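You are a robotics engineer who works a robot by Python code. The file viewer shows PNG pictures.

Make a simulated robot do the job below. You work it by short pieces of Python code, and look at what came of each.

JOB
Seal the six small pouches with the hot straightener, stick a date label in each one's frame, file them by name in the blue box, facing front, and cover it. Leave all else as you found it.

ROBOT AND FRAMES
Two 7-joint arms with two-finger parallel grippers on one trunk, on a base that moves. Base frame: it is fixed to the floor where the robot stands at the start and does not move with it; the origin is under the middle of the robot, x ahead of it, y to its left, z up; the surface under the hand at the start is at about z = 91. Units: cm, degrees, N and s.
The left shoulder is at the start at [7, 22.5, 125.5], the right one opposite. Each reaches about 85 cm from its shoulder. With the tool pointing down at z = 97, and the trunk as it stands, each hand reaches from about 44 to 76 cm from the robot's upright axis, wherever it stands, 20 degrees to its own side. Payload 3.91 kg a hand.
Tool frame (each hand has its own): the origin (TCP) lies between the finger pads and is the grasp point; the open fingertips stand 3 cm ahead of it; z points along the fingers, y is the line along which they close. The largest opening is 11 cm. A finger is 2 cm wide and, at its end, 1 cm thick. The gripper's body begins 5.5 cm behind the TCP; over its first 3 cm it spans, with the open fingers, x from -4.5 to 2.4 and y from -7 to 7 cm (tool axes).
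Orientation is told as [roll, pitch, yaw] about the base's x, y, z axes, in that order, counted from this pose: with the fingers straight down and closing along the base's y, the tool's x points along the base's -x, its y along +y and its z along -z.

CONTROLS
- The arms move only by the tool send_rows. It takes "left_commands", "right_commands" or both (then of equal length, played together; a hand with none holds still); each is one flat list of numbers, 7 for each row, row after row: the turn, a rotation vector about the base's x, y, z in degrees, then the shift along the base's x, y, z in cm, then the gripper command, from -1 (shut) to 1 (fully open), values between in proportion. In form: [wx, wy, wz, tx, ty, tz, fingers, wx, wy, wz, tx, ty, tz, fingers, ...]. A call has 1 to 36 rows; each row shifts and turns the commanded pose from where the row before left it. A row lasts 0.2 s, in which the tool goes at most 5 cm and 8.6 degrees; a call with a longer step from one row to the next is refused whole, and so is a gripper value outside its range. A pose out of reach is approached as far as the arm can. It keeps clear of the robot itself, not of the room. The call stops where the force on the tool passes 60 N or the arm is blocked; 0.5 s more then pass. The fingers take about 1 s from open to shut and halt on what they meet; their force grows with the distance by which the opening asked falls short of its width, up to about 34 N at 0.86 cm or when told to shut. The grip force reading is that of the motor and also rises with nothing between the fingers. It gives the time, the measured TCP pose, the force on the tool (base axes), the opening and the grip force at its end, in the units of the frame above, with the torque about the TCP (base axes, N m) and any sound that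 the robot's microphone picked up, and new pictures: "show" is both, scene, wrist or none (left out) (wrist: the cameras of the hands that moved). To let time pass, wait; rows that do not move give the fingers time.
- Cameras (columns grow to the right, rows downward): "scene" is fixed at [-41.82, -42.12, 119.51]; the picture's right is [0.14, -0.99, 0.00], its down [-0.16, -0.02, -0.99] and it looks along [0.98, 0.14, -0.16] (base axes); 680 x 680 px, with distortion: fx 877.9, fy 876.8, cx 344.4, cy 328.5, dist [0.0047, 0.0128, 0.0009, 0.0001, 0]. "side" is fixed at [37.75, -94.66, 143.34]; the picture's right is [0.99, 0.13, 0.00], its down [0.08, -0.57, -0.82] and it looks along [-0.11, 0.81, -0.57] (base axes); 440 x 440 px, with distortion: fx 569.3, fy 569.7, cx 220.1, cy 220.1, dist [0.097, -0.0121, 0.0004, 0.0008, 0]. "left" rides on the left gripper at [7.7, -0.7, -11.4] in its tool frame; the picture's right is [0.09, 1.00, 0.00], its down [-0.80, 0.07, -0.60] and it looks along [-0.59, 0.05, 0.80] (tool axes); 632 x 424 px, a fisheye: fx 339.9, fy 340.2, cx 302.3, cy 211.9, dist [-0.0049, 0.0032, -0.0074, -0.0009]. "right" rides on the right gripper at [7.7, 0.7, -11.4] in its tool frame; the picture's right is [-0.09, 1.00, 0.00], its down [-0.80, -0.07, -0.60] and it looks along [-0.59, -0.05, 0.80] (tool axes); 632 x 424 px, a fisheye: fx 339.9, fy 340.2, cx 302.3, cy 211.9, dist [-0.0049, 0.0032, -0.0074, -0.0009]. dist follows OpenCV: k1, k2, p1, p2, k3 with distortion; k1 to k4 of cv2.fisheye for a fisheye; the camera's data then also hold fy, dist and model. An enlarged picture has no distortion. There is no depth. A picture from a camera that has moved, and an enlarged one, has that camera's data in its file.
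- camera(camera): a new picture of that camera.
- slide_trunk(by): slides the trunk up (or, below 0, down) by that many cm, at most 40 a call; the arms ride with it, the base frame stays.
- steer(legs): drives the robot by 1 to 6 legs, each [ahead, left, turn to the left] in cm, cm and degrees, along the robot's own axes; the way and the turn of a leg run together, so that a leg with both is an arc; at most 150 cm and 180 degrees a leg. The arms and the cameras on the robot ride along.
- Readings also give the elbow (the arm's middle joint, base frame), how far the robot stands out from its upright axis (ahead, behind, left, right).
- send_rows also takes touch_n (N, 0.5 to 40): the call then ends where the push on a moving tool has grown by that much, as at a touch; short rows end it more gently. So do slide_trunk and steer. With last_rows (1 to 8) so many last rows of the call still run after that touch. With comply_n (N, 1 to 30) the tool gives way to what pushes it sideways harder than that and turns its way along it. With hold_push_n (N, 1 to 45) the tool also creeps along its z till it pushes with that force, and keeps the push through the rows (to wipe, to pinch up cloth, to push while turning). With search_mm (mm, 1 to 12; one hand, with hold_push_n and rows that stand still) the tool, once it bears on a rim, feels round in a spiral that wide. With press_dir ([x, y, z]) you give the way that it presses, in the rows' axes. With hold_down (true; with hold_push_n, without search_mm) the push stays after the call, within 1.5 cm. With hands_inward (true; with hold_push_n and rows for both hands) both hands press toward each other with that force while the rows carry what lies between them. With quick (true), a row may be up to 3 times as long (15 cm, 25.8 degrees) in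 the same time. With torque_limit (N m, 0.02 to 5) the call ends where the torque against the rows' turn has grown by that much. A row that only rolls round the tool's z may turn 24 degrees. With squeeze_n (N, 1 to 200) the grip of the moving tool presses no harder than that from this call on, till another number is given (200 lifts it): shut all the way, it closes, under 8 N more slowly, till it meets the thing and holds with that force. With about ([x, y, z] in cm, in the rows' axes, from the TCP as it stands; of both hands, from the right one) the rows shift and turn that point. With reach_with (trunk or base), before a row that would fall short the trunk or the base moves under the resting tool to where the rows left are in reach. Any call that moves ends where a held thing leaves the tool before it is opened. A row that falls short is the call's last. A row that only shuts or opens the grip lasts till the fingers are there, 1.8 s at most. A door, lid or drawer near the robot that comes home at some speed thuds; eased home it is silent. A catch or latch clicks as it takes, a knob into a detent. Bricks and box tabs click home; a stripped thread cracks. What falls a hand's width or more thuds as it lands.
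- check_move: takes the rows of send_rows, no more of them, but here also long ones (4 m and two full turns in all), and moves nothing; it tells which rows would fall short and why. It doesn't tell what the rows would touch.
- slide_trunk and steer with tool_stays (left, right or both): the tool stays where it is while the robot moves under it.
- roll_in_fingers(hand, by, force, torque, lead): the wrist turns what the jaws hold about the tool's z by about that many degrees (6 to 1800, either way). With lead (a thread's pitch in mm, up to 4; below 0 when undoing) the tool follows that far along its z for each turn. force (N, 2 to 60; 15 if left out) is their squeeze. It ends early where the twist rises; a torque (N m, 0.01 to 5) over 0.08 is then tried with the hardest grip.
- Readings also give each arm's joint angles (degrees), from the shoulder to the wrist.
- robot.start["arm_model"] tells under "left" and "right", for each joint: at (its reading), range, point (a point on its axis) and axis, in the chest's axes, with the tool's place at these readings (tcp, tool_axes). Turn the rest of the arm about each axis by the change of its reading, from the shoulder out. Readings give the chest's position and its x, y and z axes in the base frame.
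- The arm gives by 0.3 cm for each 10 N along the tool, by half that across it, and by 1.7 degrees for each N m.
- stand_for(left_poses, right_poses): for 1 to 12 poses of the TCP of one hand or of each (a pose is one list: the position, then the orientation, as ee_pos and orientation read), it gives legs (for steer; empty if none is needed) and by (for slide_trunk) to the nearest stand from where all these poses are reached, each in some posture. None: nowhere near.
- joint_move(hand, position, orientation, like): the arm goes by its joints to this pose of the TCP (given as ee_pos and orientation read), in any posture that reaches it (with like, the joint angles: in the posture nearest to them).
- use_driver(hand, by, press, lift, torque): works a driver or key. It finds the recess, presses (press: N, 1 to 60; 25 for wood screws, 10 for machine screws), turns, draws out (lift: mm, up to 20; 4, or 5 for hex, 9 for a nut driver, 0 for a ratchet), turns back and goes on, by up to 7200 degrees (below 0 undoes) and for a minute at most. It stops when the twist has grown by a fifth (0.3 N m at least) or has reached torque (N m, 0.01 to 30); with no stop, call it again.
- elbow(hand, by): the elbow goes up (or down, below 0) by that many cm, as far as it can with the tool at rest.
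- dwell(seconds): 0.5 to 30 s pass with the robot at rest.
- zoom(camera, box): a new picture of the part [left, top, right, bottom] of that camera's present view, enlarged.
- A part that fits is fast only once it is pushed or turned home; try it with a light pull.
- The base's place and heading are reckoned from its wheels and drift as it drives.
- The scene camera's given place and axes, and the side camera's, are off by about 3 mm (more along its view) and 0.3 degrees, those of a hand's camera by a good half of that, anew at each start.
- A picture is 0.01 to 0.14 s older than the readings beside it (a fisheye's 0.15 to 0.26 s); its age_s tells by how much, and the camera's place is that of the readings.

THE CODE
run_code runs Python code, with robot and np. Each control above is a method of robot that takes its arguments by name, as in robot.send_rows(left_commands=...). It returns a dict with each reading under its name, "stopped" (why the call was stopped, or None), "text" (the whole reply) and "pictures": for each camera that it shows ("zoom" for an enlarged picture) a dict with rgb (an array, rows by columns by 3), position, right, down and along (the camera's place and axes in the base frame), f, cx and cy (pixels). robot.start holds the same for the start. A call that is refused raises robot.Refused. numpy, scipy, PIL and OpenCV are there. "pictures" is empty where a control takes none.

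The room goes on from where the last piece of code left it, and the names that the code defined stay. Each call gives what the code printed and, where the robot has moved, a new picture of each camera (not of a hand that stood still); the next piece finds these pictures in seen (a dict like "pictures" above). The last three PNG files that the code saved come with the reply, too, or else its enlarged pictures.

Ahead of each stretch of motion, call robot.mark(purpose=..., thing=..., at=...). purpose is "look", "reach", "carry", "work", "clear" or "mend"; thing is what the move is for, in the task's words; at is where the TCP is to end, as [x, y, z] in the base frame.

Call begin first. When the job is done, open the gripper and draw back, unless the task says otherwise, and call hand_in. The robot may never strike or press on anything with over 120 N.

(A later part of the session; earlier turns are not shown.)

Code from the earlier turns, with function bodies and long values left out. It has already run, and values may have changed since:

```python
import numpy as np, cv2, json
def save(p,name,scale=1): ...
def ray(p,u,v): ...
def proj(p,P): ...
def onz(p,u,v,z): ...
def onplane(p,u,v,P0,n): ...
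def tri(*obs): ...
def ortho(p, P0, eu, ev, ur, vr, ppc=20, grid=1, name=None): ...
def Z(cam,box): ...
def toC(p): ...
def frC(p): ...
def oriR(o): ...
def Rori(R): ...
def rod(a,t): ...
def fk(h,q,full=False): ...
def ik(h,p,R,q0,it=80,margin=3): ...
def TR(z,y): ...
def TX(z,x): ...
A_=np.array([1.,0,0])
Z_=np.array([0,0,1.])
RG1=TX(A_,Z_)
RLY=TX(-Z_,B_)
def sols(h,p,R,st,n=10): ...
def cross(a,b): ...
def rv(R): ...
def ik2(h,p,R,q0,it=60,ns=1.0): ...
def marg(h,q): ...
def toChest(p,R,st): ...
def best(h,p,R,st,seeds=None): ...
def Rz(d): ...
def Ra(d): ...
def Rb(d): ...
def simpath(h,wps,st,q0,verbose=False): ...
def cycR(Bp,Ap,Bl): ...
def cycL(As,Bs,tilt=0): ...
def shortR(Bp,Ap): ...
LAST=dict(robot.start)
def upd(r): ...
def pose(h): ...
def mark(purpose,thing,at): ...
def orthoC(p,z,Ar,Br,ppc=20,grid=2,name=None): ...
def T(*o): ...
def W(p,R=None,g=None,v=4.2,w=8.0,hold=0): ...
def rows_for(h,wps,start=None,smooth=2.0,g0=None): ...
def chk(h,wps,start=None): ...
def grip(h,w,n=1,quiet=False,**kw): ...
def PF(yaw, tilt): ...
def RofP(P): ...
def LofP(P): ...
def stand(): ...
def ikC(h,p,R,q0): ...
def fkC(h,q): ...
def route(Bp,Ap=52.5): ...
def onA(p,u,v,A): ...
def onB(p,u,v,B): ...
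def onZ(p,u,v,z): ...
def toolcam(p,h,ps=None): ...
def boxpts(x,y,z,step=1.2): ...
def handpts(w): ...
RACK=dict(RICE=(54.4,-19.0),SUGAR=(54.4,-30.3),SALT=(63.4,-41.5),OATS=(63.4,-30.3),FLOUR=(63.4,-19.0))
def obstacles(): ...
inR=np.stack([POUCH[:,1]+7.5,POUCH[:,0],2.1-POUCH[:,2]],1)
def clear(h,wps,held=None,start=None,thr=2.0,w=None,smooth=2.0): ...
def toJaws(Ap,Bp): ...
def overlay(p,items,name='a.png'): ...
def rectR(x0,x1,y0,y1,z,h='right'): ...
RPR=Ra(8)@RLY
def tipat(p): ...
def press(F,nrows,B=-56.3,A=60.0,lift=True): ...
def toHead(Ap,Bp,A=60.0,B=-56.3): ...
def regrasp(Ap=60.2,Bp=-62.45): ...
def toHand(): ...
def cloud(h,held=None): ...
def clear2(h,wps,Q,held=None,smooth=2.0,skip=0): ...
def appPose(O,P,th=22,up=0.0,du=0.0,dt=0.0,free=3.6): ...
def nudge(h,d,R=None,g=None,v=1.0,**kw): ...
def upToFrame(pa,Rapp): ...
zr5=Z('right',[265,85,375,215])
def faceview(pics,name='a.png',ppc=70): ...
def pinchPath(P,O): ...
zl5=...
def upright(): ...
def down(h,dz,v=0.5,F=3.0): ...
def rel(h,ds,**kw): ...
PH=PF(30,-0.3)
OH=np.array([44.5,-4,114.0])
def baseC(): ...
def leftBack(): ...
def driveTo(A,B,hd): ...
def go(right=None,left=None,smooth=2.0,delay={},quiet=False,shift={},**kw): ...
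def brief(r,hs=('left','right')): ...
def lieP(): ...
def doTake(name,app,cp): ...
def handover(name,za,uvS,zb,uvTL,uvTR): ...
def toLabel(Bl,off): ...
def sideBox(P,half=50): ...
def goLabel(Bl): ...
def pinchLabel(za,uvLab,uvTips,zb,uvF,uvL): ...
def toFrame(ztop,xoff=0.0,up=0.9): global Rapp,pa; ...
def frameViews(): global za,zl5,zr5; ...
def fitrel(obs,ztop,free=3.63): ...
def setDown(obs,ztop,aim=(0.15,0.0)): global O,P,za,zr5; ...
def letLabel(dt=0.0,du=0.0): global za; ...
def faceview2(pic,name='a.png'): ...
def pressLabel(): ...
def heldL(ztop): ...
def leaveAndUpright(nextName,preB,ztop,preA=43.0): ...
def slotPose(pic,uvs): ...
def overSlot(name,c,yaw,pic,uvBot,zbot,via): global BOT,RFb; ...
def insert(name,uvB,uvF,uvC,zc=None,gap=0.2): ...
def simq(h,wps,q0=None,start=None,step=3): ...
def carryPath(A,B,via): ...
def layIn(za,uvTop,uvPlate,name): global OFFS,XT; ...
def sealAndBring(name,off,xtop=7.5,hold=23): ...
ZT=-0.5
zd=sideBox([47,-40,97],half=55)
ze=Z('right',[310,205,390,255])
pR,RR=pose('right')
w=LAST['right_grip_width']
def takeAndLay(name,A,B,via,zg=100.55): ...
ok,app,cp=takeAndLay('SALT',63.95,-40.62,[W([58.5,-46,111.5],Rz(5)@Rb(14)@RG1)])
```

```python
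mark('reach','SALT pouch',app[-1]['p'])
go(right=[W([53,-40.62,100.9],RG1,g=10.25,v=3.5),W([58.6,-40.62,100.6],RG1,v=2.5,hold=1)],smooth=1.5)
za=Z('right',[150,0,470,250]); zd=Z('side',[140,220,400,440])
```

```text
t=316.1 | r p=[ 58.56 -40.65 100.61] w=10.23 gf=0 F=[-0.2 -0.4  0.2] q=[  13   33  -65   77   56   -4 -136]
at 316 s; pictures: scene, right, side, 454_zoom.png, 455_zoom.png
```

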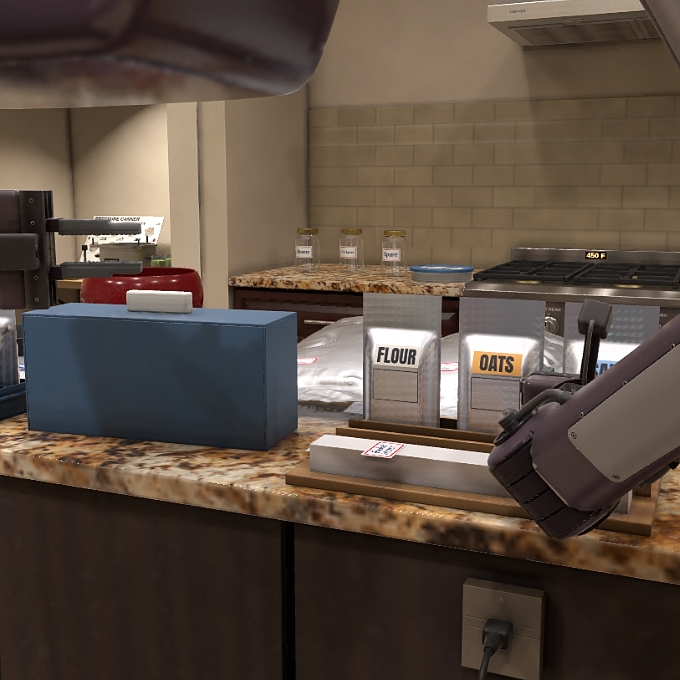

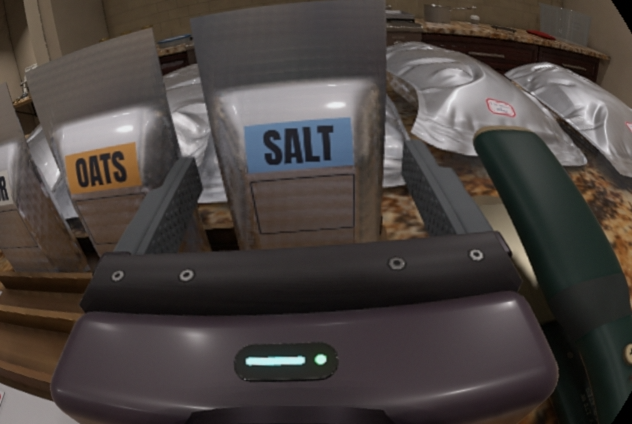

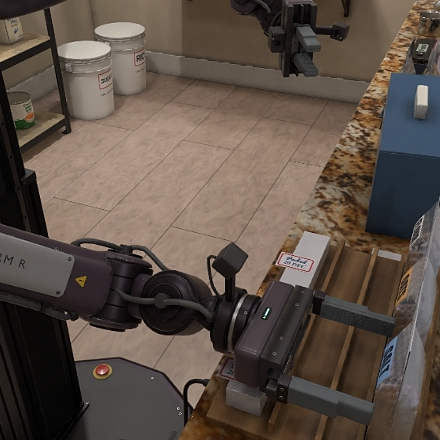

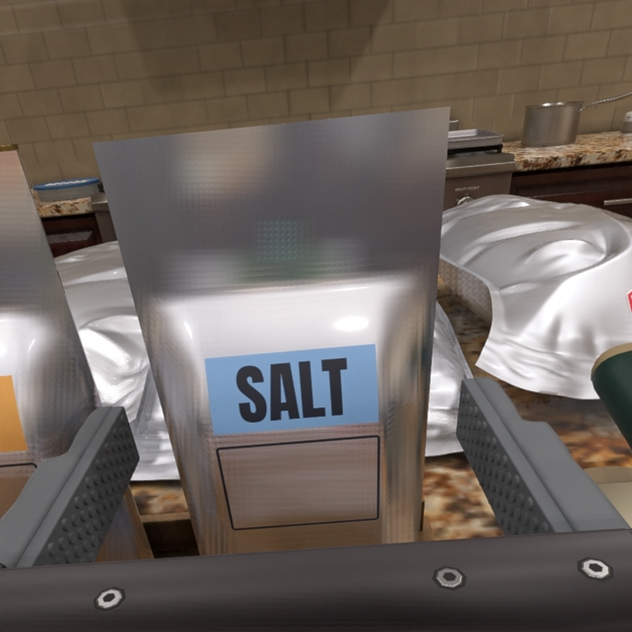

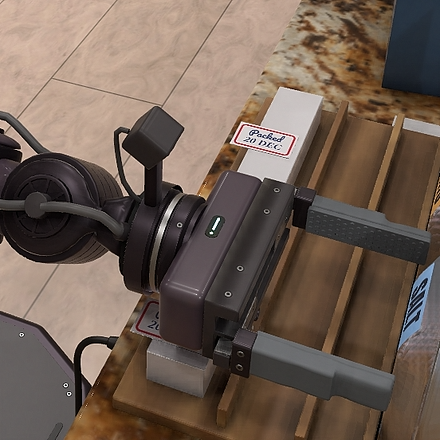

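```python
def fitWidth(pic,uvL,uvR,wd=9.11):
    t=toolcam(pic,'right'); z=3.0
    for i in range(8):
        a,b=onplane(t,*uvL,[0,0,z],Z_),onplane(t,*uvR,[0,0,z],Z_); z=(z+11.4)*wd/np.linalg.norm(a-b)-11.4
    return a,b
a,b=fitWidth(za,(94.5,143),(450,107)); print(a,b)
pR,RR=pose('right'); print(pR+RR@((a+b)/2))
t=toolcam(za,'right'); print('OATS TR',onplane(t,18,149,[0,0,a[2]],Z_))
```

```text
[ 7.27 -4.53  4.77] [7.22 4.58 4.77]
[ 63.32 -40.69 107.86]
OATS TR [ 7.32 -6.56  4.77]
at 316 s; pictures: none, as the robot has not moved
```

```python
def closeIn(name,a,b,via):
    pR,RR=pose('right'); m=(a+b)/2; tg=pR+RR@[0,m[1]+0.11,m[2]-2.1]; tg[2]=100.5
    cp=carryPath(tg[0]+2.1,tg[1],via); app=[W(tg,RG1,v=1.4)]; k=chk('right',app+cp); print(tg,k)
    if 'every' in k: return doTake(name,app,cp)
if closeIn('SALT',a,b,[W([58.2,-46,111.5],Rz(5)@Rb(14)@RG1)]): za=Z('right',[140,0,480,60])
```

```text
[ 61.22 -40.8  100.5 ] every row is in reach
t=318.4 | r p=[ 61.12 -40.9  100.38] w=9.20 gf=17 F=[-0.1 -0.   0. ] q=[  16   31  -64   73   52   -4 -134]
t=324.1 | r p=[ 60.65 -67.81  96.25] w=9.19 gf=16 F=[ 0.5 -1.2 -1.8] q=[  74   26 -135   17  -50   42 -168]
at 324 s; pictures: scene, right, side, 461_zoom.png
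```

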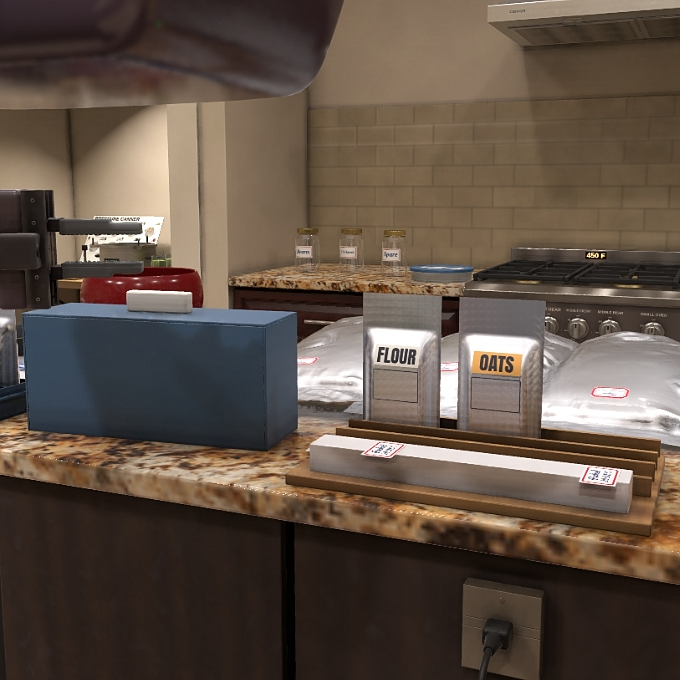

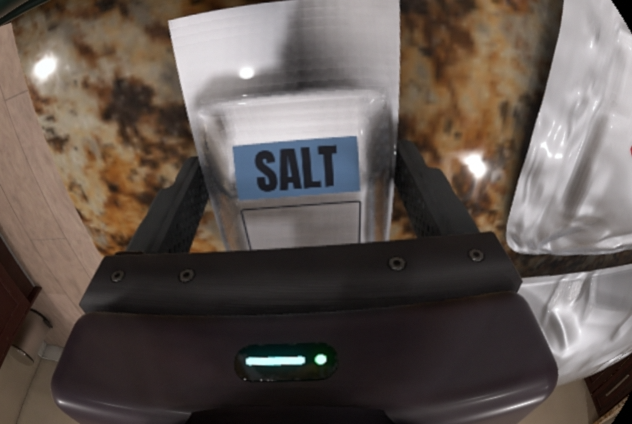

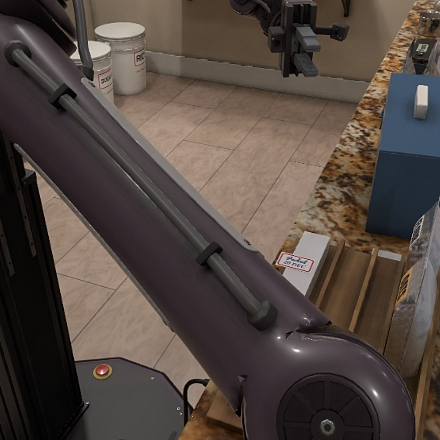

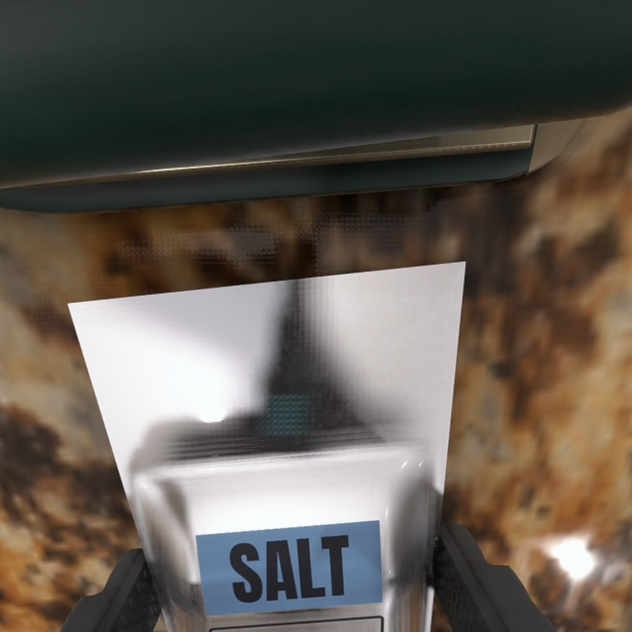

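```python
def layIn(za,uvTop,uvPlate,name):
    global OFFS,XT
    t=fitWidth(za,*uvTop,wd=9.08); XT=np.mean([x[0] for x in t]); zm=t[0][2]
    e=onZ(za,*uvPlate[0],92.85); m=onZ(za,*uvPlate[1],92.85)
    OFFS=np.array([e[0]-66.2,m[1]+58.55,0]); L_=np.array([60.25+OFFS[0],m[1]+3.3-XT,92.88+np.clip(zm,1.95,2.35)]); print('top',t,'xtop %.2f'%XT,'OFFS',OFFS,'lie',L_)
    if np.abs(OFFS).max()>1.5 or not 7<XT<8.3: return False
    w=[W(L_+[0,0,0.6],RLY,v=2.2),W(L_,RLY,v=0.5)]
    mark('carry',name+' pouch',L_); go(right=w,smooth=1.5); return True
layIn(za,[(68.5,303),(465.5,261.5)],[(531,143),(300,160)],'SALT')
```

```text
top (array([ 7.62, -4.78,  2.15]), array([7.59, 4.29, 2.15])) xtop 7.60 OFFS [0.31 0.48 0.  ] lie [ 60.56 -62.38  95.03]
t=326.2 | r p=[ 60.48 -62.56  95.13] w=9.20 gf=17 F=[-0.  -0.3  0.2] q=[  78   30 -130   34  -50   29 -161]
at 326 s; pictures: scene, right, side
```

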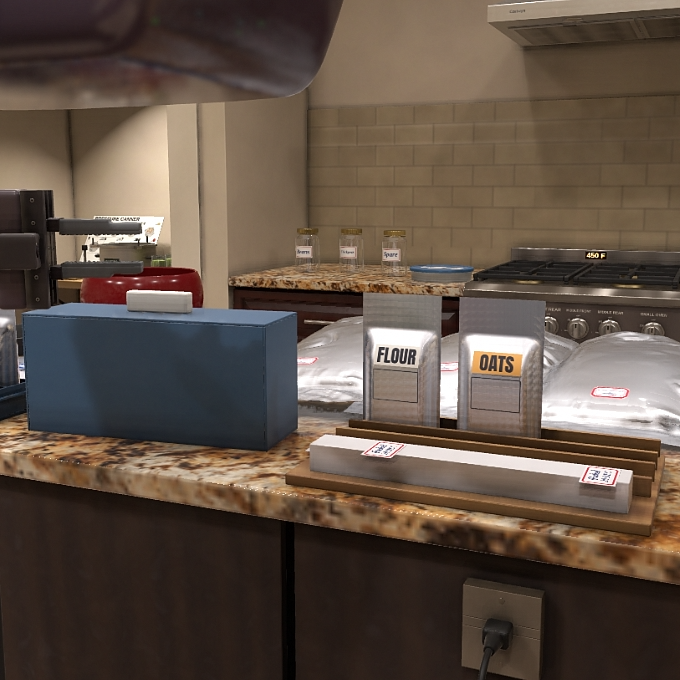

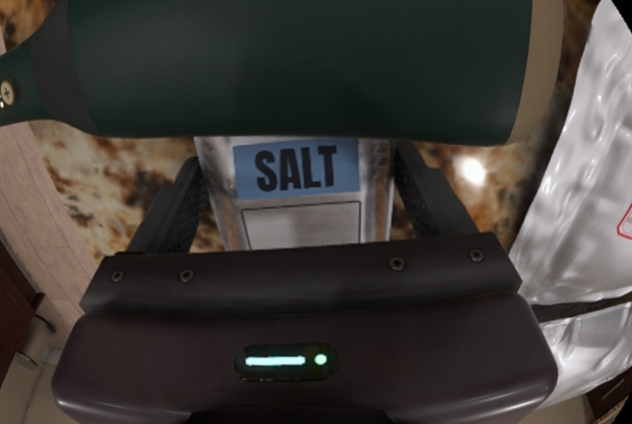

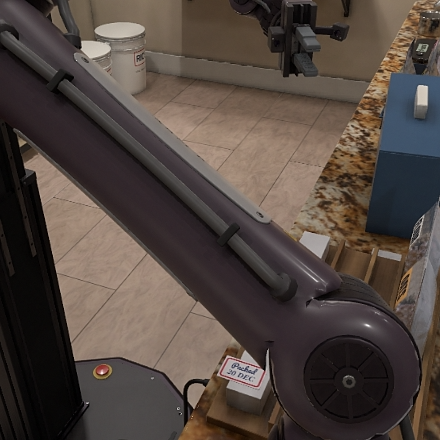

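```python
from PIL import Image
def sealAndBring(name,off,xtop=7.5,hold=23,look=False):
    global zp1,zp2,zp3
    Ap,Bp,_=pose('right')[0]; A=60.0+off[0]; B=-56.4+off[1]
    HP=OH+PH@[0,-xtop,2.1]; ent=np.array([59.9+off[0],Bp-6.0,96.4])
    back=[W([Ap,Bp-0.5,95.6],RLY,v=1),W(ent,RLY,v=3),W([59.3,-68.3,106],RLY),W([55,-55,116],Rz(8)@RLY),W(HP+[2,-7,0.6],Rz(-3)@RofP(PH)),W(HP,RofP(PH),v=3)]
    k=chk('right',back); c=clear('right',back[2:],inR,start=(ent,RLY),w=9.2); print(k,c)
    if 'every' not in k: return False
    mark('clear',name+' pouch',[Ap,Bp,99.5]); grip('right',11,quiet=True,squeeze_n=200)
    mark('reach','straightener',tipat([A,B,99.3]))
    go(right=[W([Ap,Bp,99.5],RLY,g=11,v=3.5),W([Ap-0.1,Bp+0.7,104.3],RLY,g=0,v=3),W(tipat([A,B,101.3]),RPR,v=2.0),W(tipat([A,B,99.3]),RPR,v=1.5)],smooth=1.5,quiet=True)
    mark('work','straightener',tipat([A+0.5,B,95.0]))
    go(right=[W(tipat([A+0.5,B,95.3]),RPR,v=1.3)],smooth=1,quiet=True)
    r=upd(robot.send_rows(right_commands=[0,0,0,0,0,0,-1]*hold,hold_push_n=18)); brief(r,['right'])
    if look:
        zp1=Z('right',[0,60,200,260]); pl=robot.camera(camera='left')['pictures']['left']; u,v=proj(pl,frC([58,-55,93.5]))
        zp2=Z('left',[int(u)-35,int(v)-35,int(u)+35,int(v)+35]); zp3=Z('right',[130,60,480,260])
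    mark('reach',name+' pouch',[Ap,Bp,94.9])
    go(right=[W(tipat([A,B,100.9]),RPR,g=0,v=3),W([Ap,Bp-0.3,103.4],RLY,g=11,v=2.0),W([Ap,Bp,100],RLY,v=1.4),W([Ap,Bp,94.95],RLY,v=2.2)],smooth=1.5,shift={'right':np.array([0.15,0.25,-0.87])},quiet=True)
    mark('work',name+' pouch',[Ap,Bp,94.9]); grip('right',0,squeeze_n=18)
    if not 9.0<LAST['right_grip_width']<9.35: print('odd grip'); return False
    mark('carry',name+' pouch',HP)
    go(right=back,smooth=1.5); return True
if sealAndBring('SALT',OFFS,XT+0.2,hold=22,look=True):
    za=Z('left',[230,60,390,260]); zb=Z('right',[160,0,420,160])
    Image.fromarray(np.hstack([zp1['rgb'],zp2['rgb'],zp3['rgb']])).save('p.png'); save(za,'a.png'); save(zb,'b.png')
```

```text
every row is in reach (20, {('held', 'head'): (1.6, 2)})
['heard: click']
t=336.0 | r p=[ 60.92 -56.24  98.15] w=0.00 gf=27 F=[-1.5 -2.4 18.1] q=[  82   32 -125   44  -53   29 -158]
t=340.6 | r p=[ 60.22 -62.74  94.9 ] w=9.19 gf=17 F=[0.1 1.1 1. ] q=[  78   30 -131   34  -50   30 -161]
t=346.2 | r p=[ 48.49 -10.7  116.06] w=9.19 gf=16 F=[-0.9  0.5 -3.2] q=[ 106   -8 -111   76  -72   21 -126]
at 346 s; pictures: scene, right, side, p.png, a.png, b.png
```

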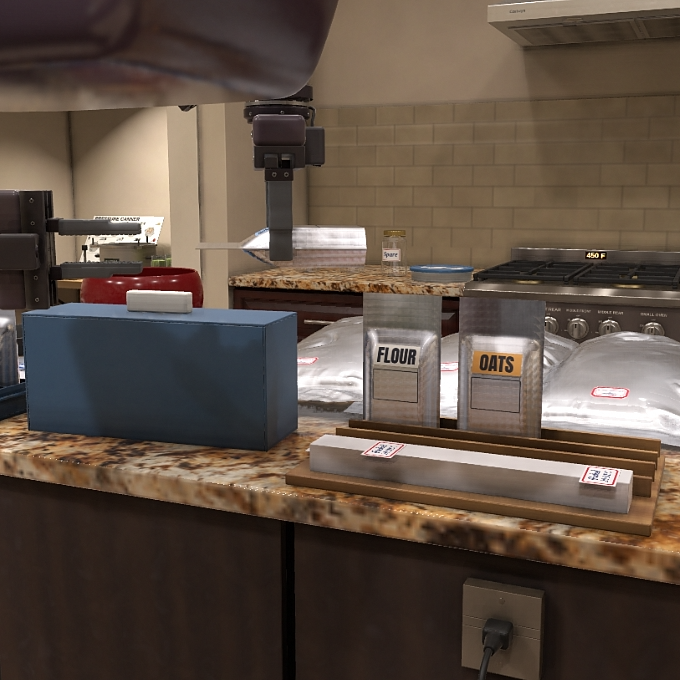

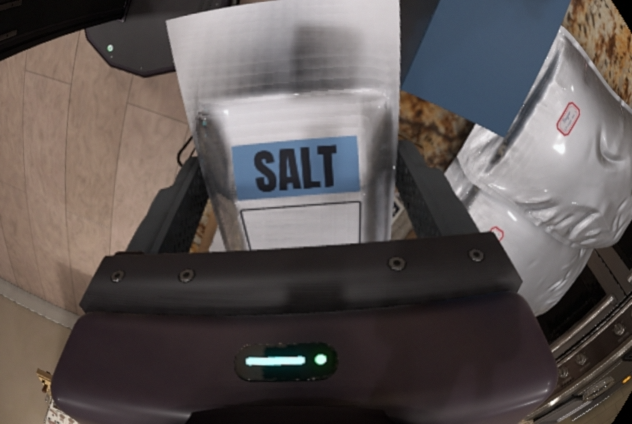

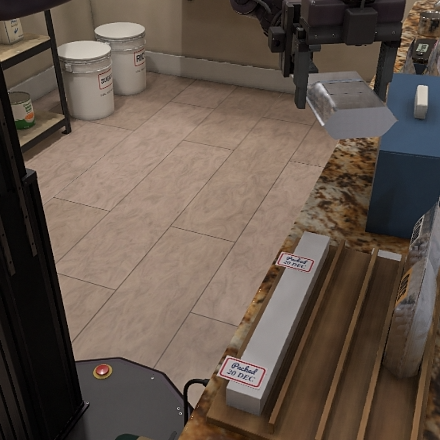

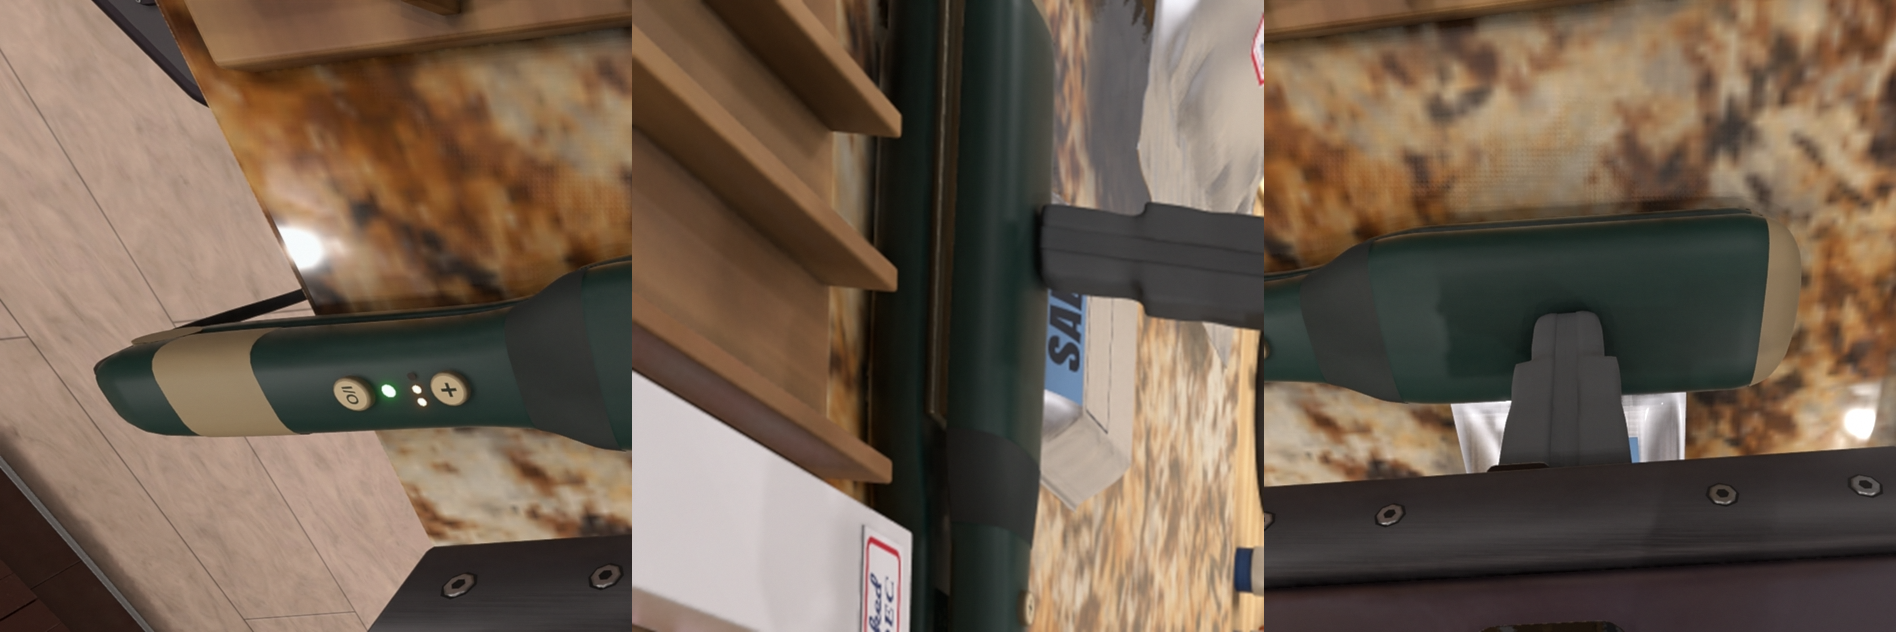

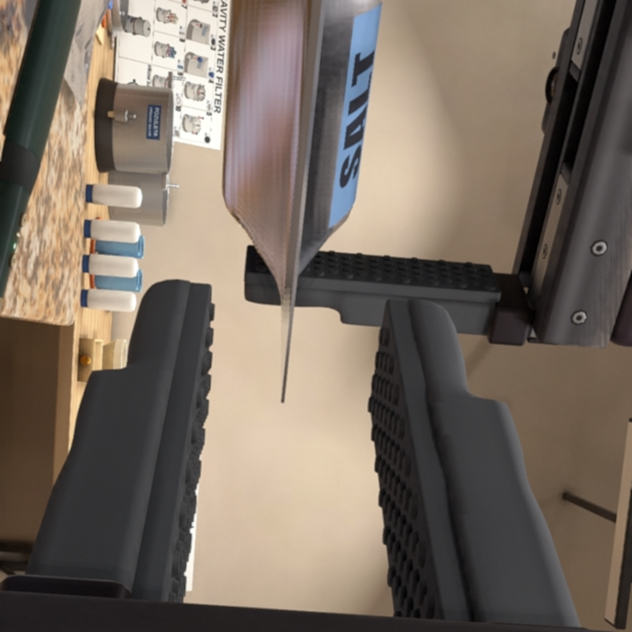

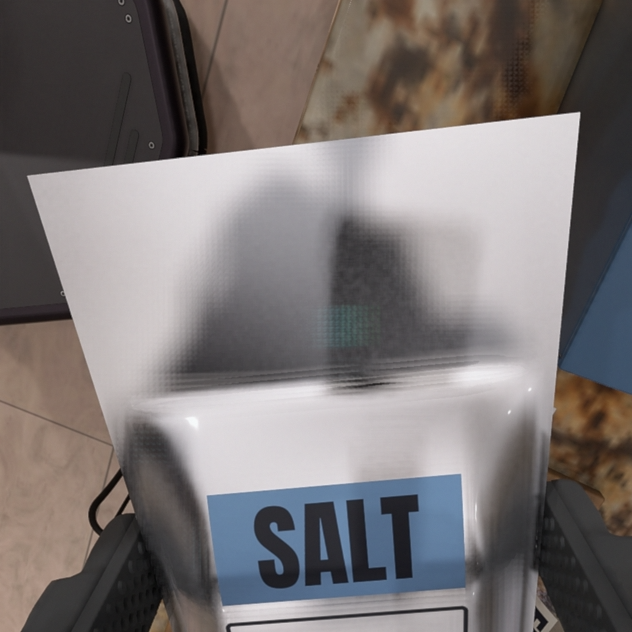

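```python
import cv2
srcp=np.float32([(27,175.5),(580.5,112.5),(558,365),(105,405)]); dst=np.float32([(0,0),(900,0),(900,380),(0,380)])
im=cv2.warpPerspective(zb['rgb'],cv2.getPerspectiveTransform(srcp,dst),(900,420)).astype(float)
g=im.mean(2); hp=g-cv2.GaussianBlur(g,(0,0),12); out=np.clip(128+hp*14,0,255).astype(np.uint8)
Image.fromarray(np.vstack([im.astype(np.uint8),np.dstack([out]*3)])).save('p.png')
```

```text
at 346 s; pictures: p.png
```

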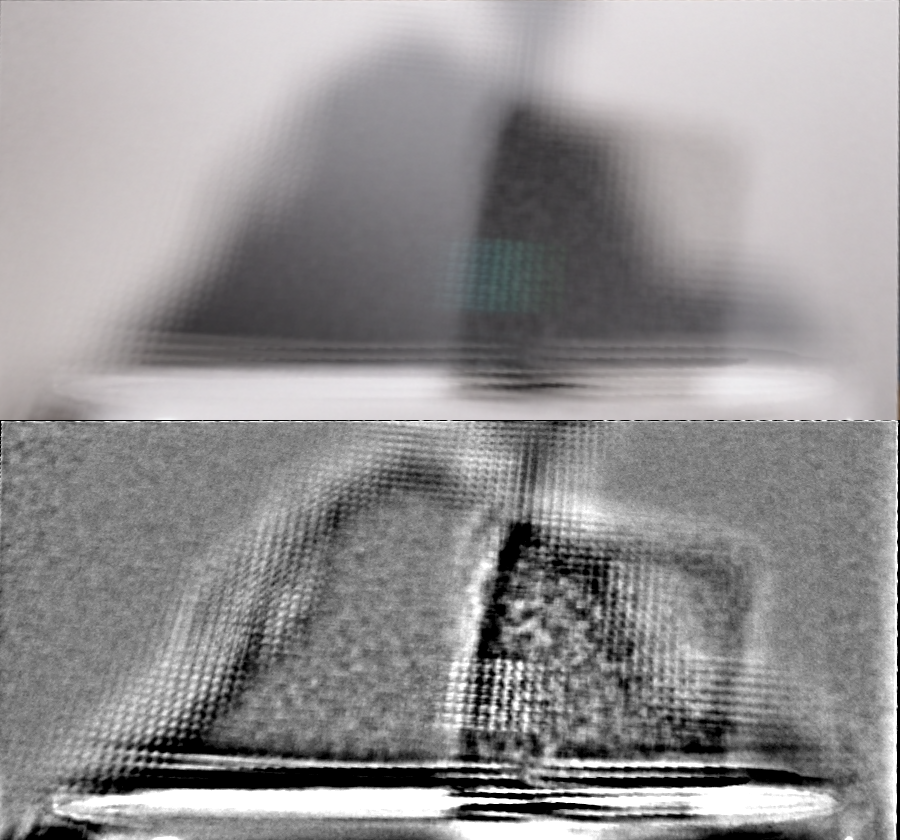

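```python
def handover(name,za,uvS,zb,uvTL,uvTR):
    global ZT
    tl=toolcam(za,'left'); s=onplane(tl,*uvS,[-4.6,0,0],A_); tr=toolcam(zb,'right')
    a,b=onplane(tr,*uvTL,[0,0,2.1],Z_),onplane(tr,*uvTR,[0,0,2.1],Z_)
    pR,RR=pose('right'); pL,RL=pose('left'); kin=RL.T@(pR+RR@[(a[0]+b[0])/2,0,2.1]-pL)
    print('L cam',s,'R cam',a,b,'kin',kin)
    d=np.array([kin[0]-0.15,0.6*(s[1]-0.08)+0.4*kin[1],kin[2]+0.25]); tgt=pL+RL@d; print('move',d)
    if abs(d[0])>1.3 or abs(d[1])>0.9 or abs(d[2]-9)>2: return False
    mark('reach',name+' pouch',tgt); go(left=[W(tgt,LofP(PH),g=2.0,v=2.8)],quiet=True)
    mark('work',name+' pouch',tgt); r=grip('left',0,squeeze_n=200,quiet=True); brief(r)
    if LAST['left_gripper_force']<30: return False
    pR,RR=pose('right'); pL,RL=pose('left'); ZT=float((RL.T@(pR+RR@[(a[0]+b[0])/2,0,2.1]-pL))[2]); print('ZT %.2f'%ZT)
    mark('clear',name+' pouch',pR+[0,0,6]); r=grip('right',11,squeeze_n=200,quiet=True); return True
OFF=np.array([0.5,0.4,0])
if handover('SALT',za,(283,402),zb,(27,175.5),(580.5,112.5)):
    Bl=-22.8
    if goLabel(Bl):
        za=Z('right',[240,80,360,220]); zb=sideBox([45.5,Bl,95])
```

```text
L cam [-4.6   0.27  8.42] R cam [ 7.73 -4.76  2.1 ] [7.76 4.39 2.1 ] kin [ 0.11 -0.16  8.57]
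move [-0.04  0.05  8.82]
t=348.7 | l p=[ 44.58  -4.25 114.21] w=0.07 gf=34 F=[-0.1 -0.7  0.5] q=[  64   76 -121  114   37   29  -30] | r p=[ 48.46 -10.72 116.06] w=9.19 gf=16 F=[ 0.2  1.3 -2.6] q=[ 106   -8 -110   76  -72   21 -126]
ZT -0.18
every row is in reach every row is in reach
t=357.4 | r p=[ 41.47 -22.5   95.24] w=1.99 gf=0 F=[-0.2 -0.7 -0.6] q=[ -5   7 -69  68  72  12 -63] | l p=[ 45.57   4.73 113.48] w=0.07 gf=34 F=[0.5 0.4 0.2] q=[  61   80 -118  103   42   42  -21]
at 357 s; pictures: scene, right, left, side, 486_zoom.png, 487_zoom.png
```

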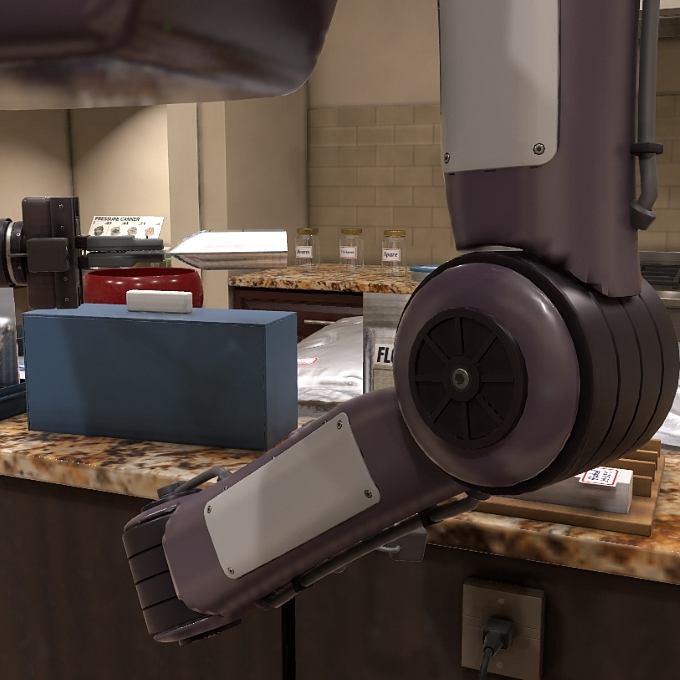

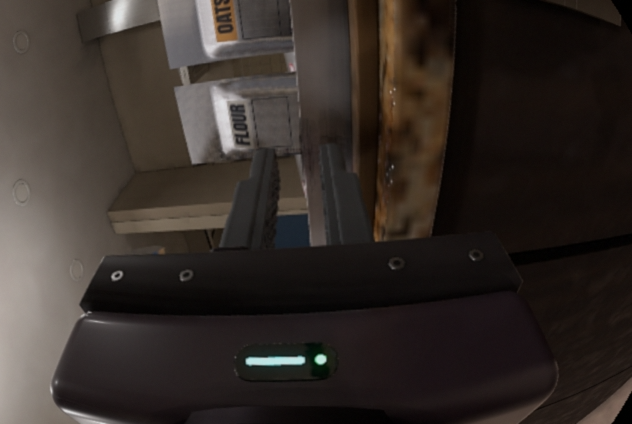

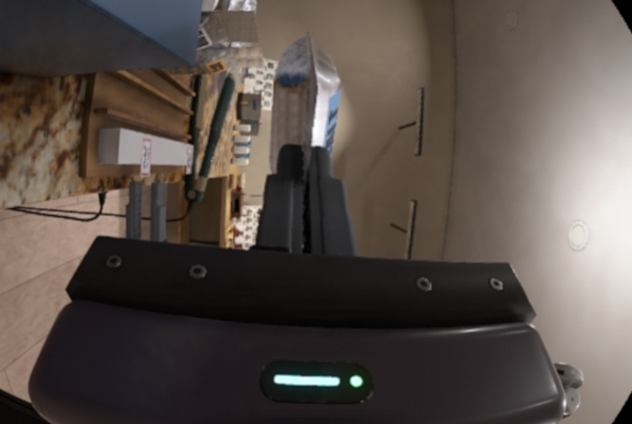

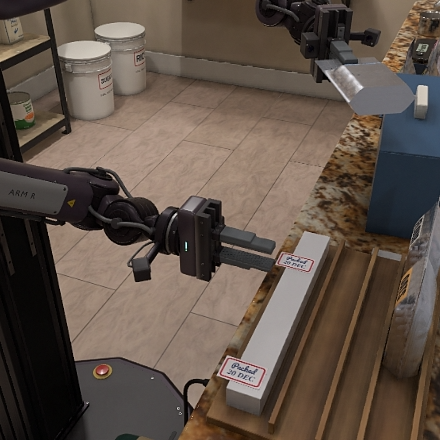

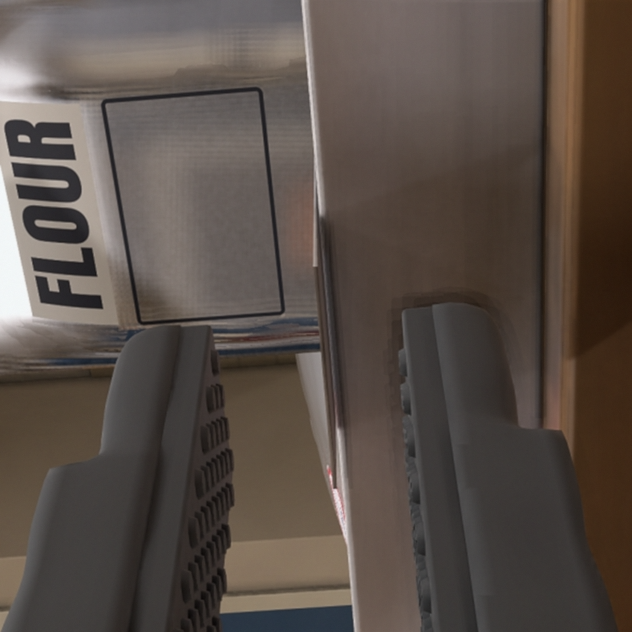

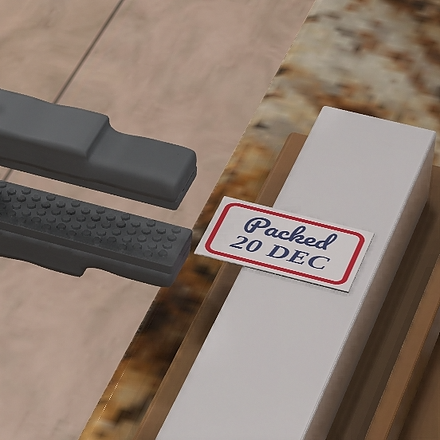

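```python
if pinchLabel(za,[(315,266),(335,488)],[(209,326),(404,310)],zb,[(191,230),(174,267)],[(223,196),(194,252)]):
    if toFrame(ZT): frameViews()
```

```text
step [ 1.86  0.23 -0.03]
t=359.2 | r p=[ 43.59 -22.15  95.1 ] w=0.00 gf=32 F=[-0.2  0.  -0.2] q=[ -3   6 -68  66  70  12 -62]
1.8 every row is in reach
t=363.1 | r p=[ 47.61  -5.6  118.39] w=0.00 gf=31 F=[-0.3 -1.   0.1] q=[ 22  10 -74 111  42 -49 -83]
at 363 s; pictures: scene, right, side, 493_zoom.png, 494_zoom.png, 495_zoom.png
```

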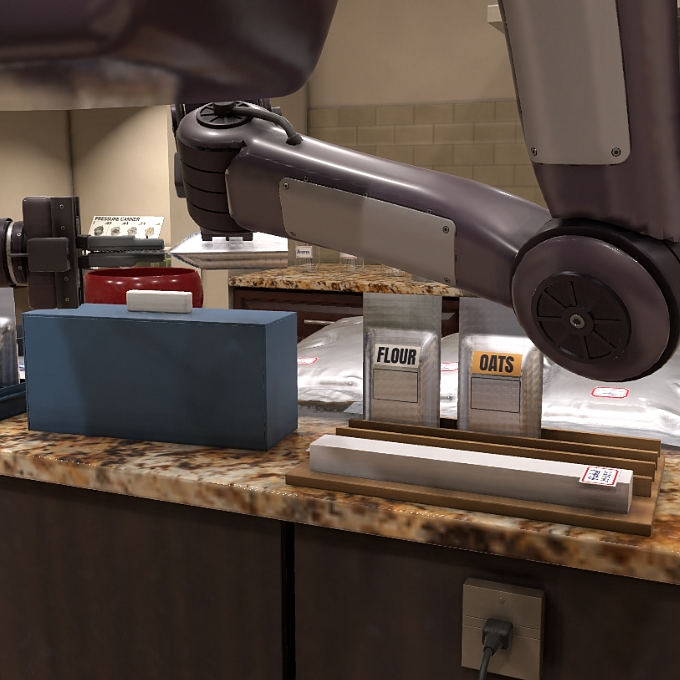

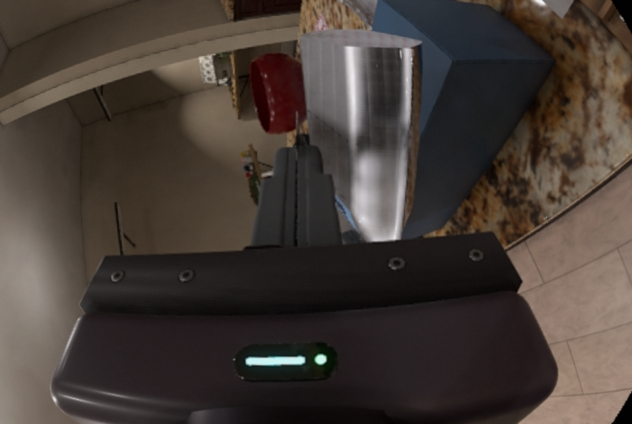

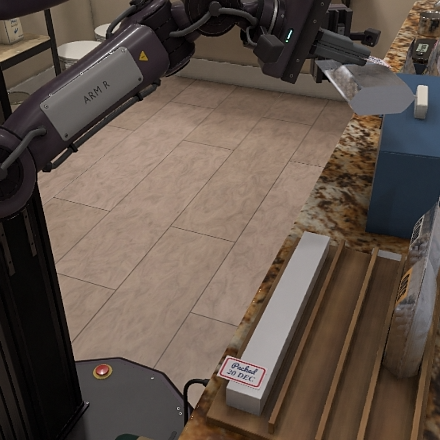

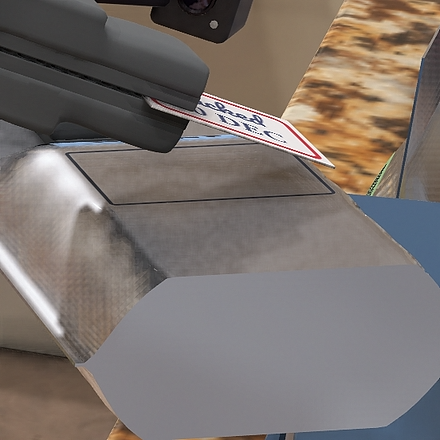

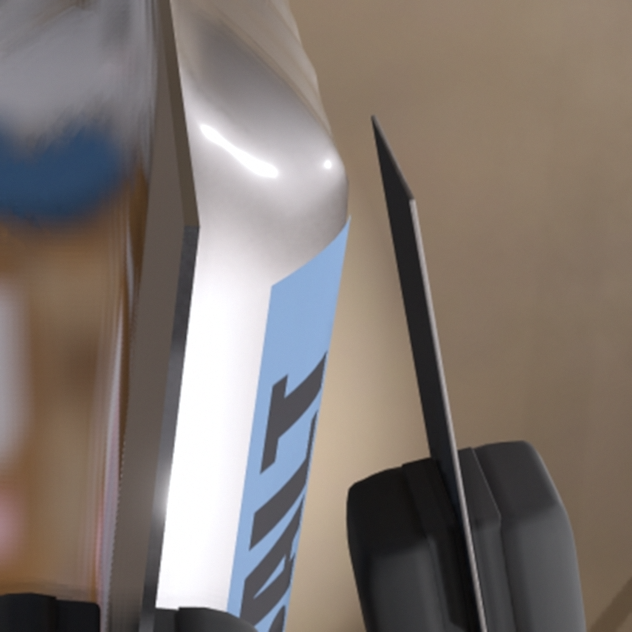

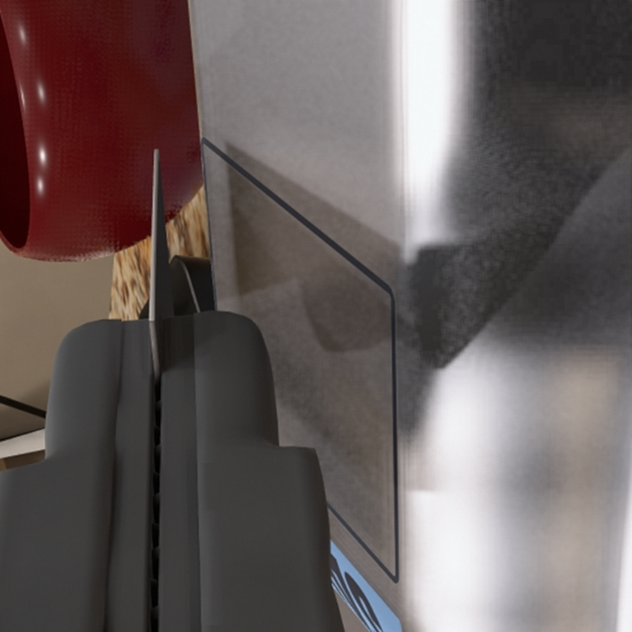

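```python
obs=[(za,'side','TL',(66,153)),(za,'side','BL',(111,205)),(za,'side','BR',(335,193)),(za,'side','eT',(282,120)),(za,'side','eB',(335,167)),(za,'side','hB',(148,103)),
(zr5,'right','BR',(203,138)),(zr5,'right','BL',(392,292)),(zr5,'right','TL',(397,584)),(zr5,'right','eB',(157,150)),(zr5,'right','hB',(153,332)),
(zl5,'left','eB',(373,116)),(zl5,'left','eT',(413,198)),(zl5,'left','sR',(191,226))]
setDown(obs,ZT,aim=(0.1,0.08))
```

```text
end-target [ 0.03 -0.26  0.71] yaw -0.9 roll -1.2 pitch 19.1 pouch [-0.01  0.5   0.06 -0.66  0.62  0.55] normal [-0.    0.02  1.  ] maxres 0.09
t=364.3 | r p=[ 47.42  -5.18 117.39] w=0.00 gf=32 F=[ 1.1 -0.4  0.9] q=[ 22  10 -74 110  42 -47 -82]
at 364 s; pictures: scene, right, side, 498_zoom.png, 499_zoom.png
```

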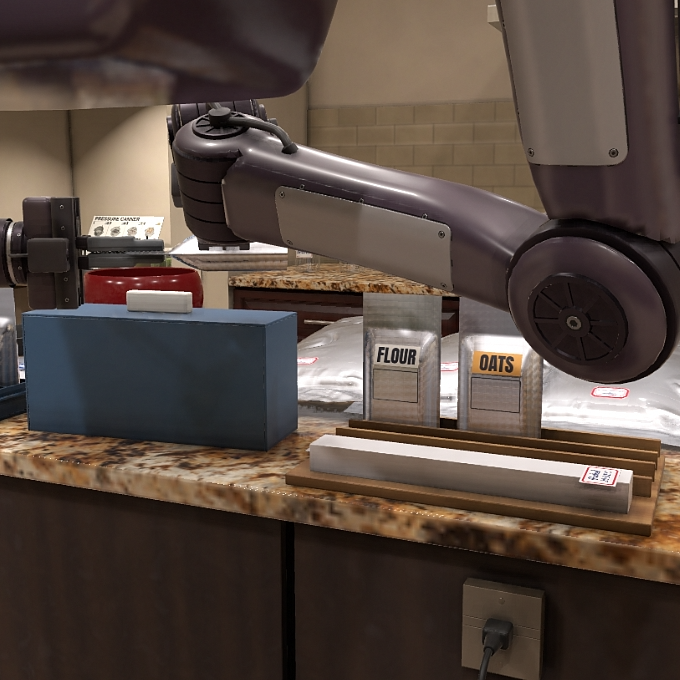

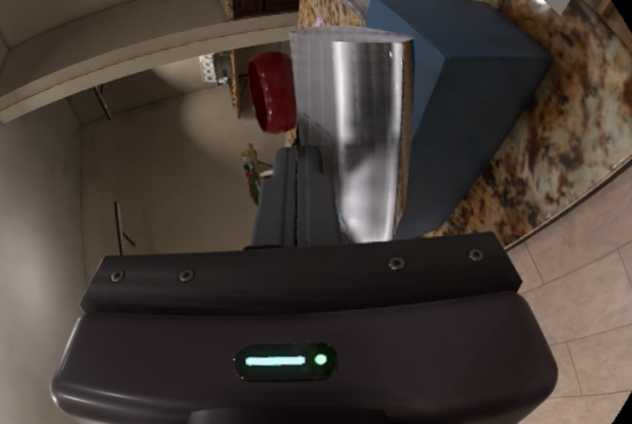

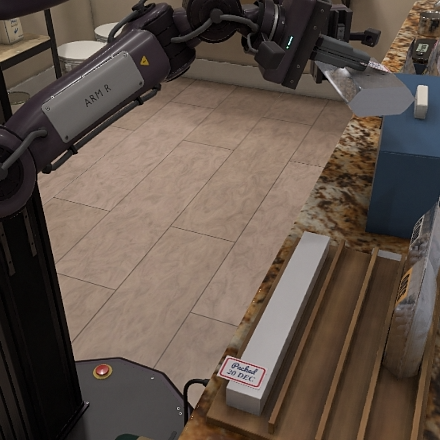

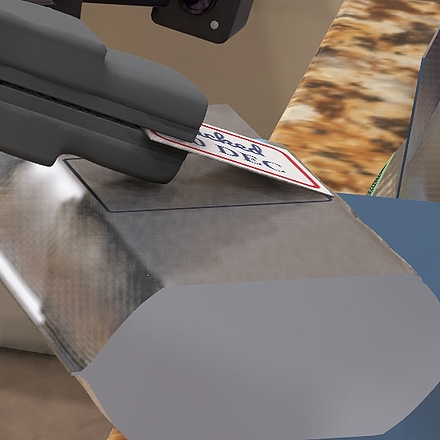

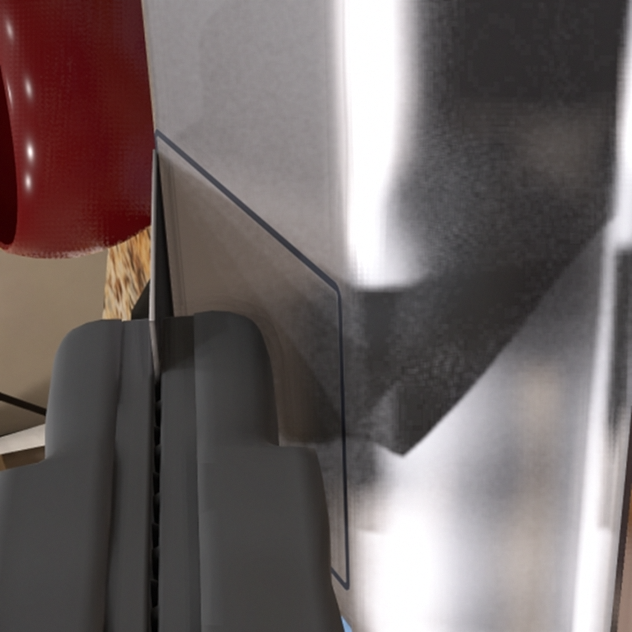

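```python
letLabel(du=-0.09)
```

```text
at 367 s; pictures: scene, right, side, a.png
```

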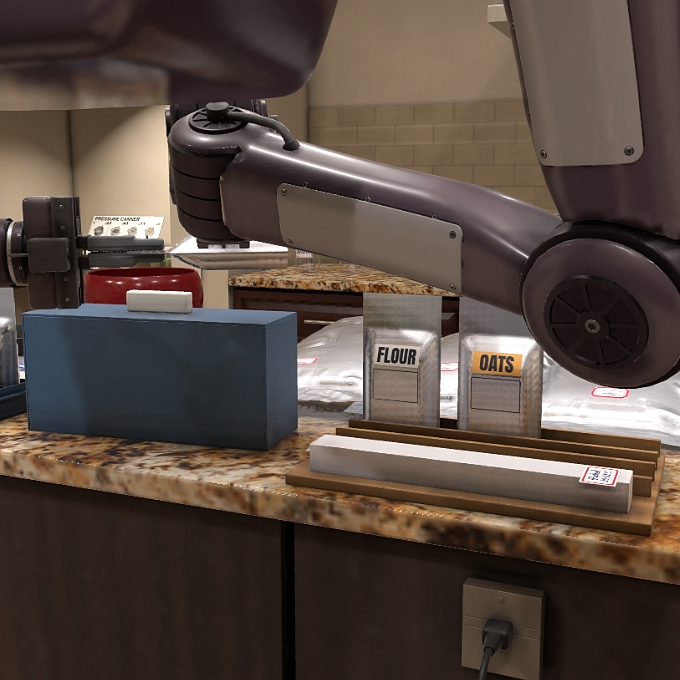

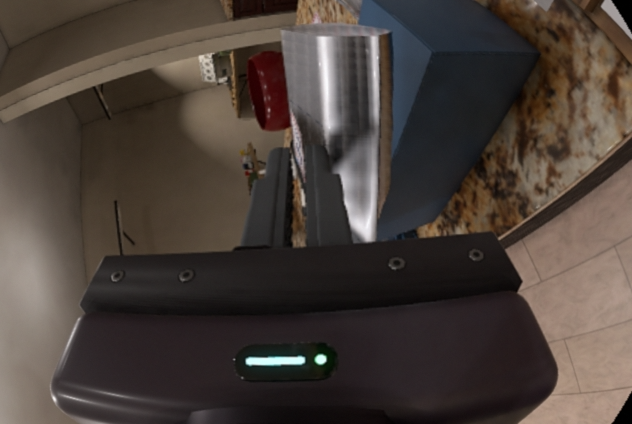

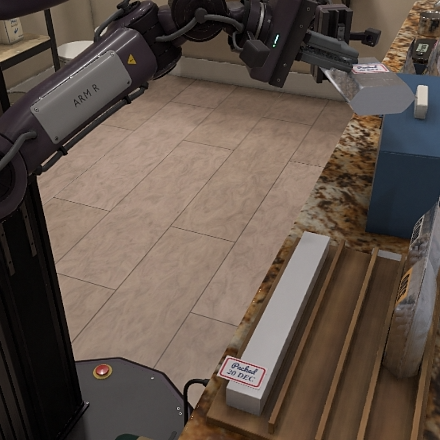

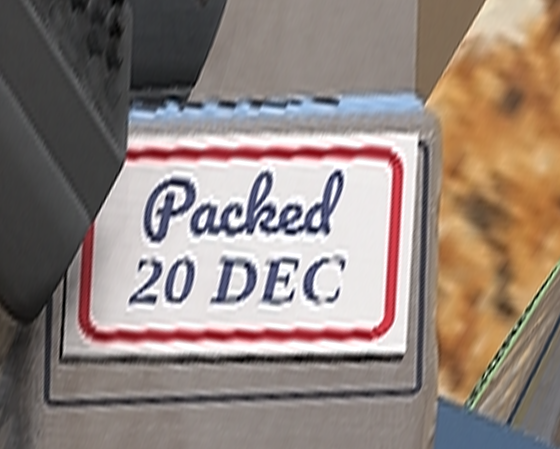

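```python
r=upd(robot.dwell(seconds=0.5)); za=Z('side',[335,40,410,115]); faceview2(za); zr5=Z('right',[275,85,385,215]); save(za,'b.png'); save(zr5,'p.png')
```

```text
at 368 s; pictures: scene, side, a.png, b.png, p.png
```

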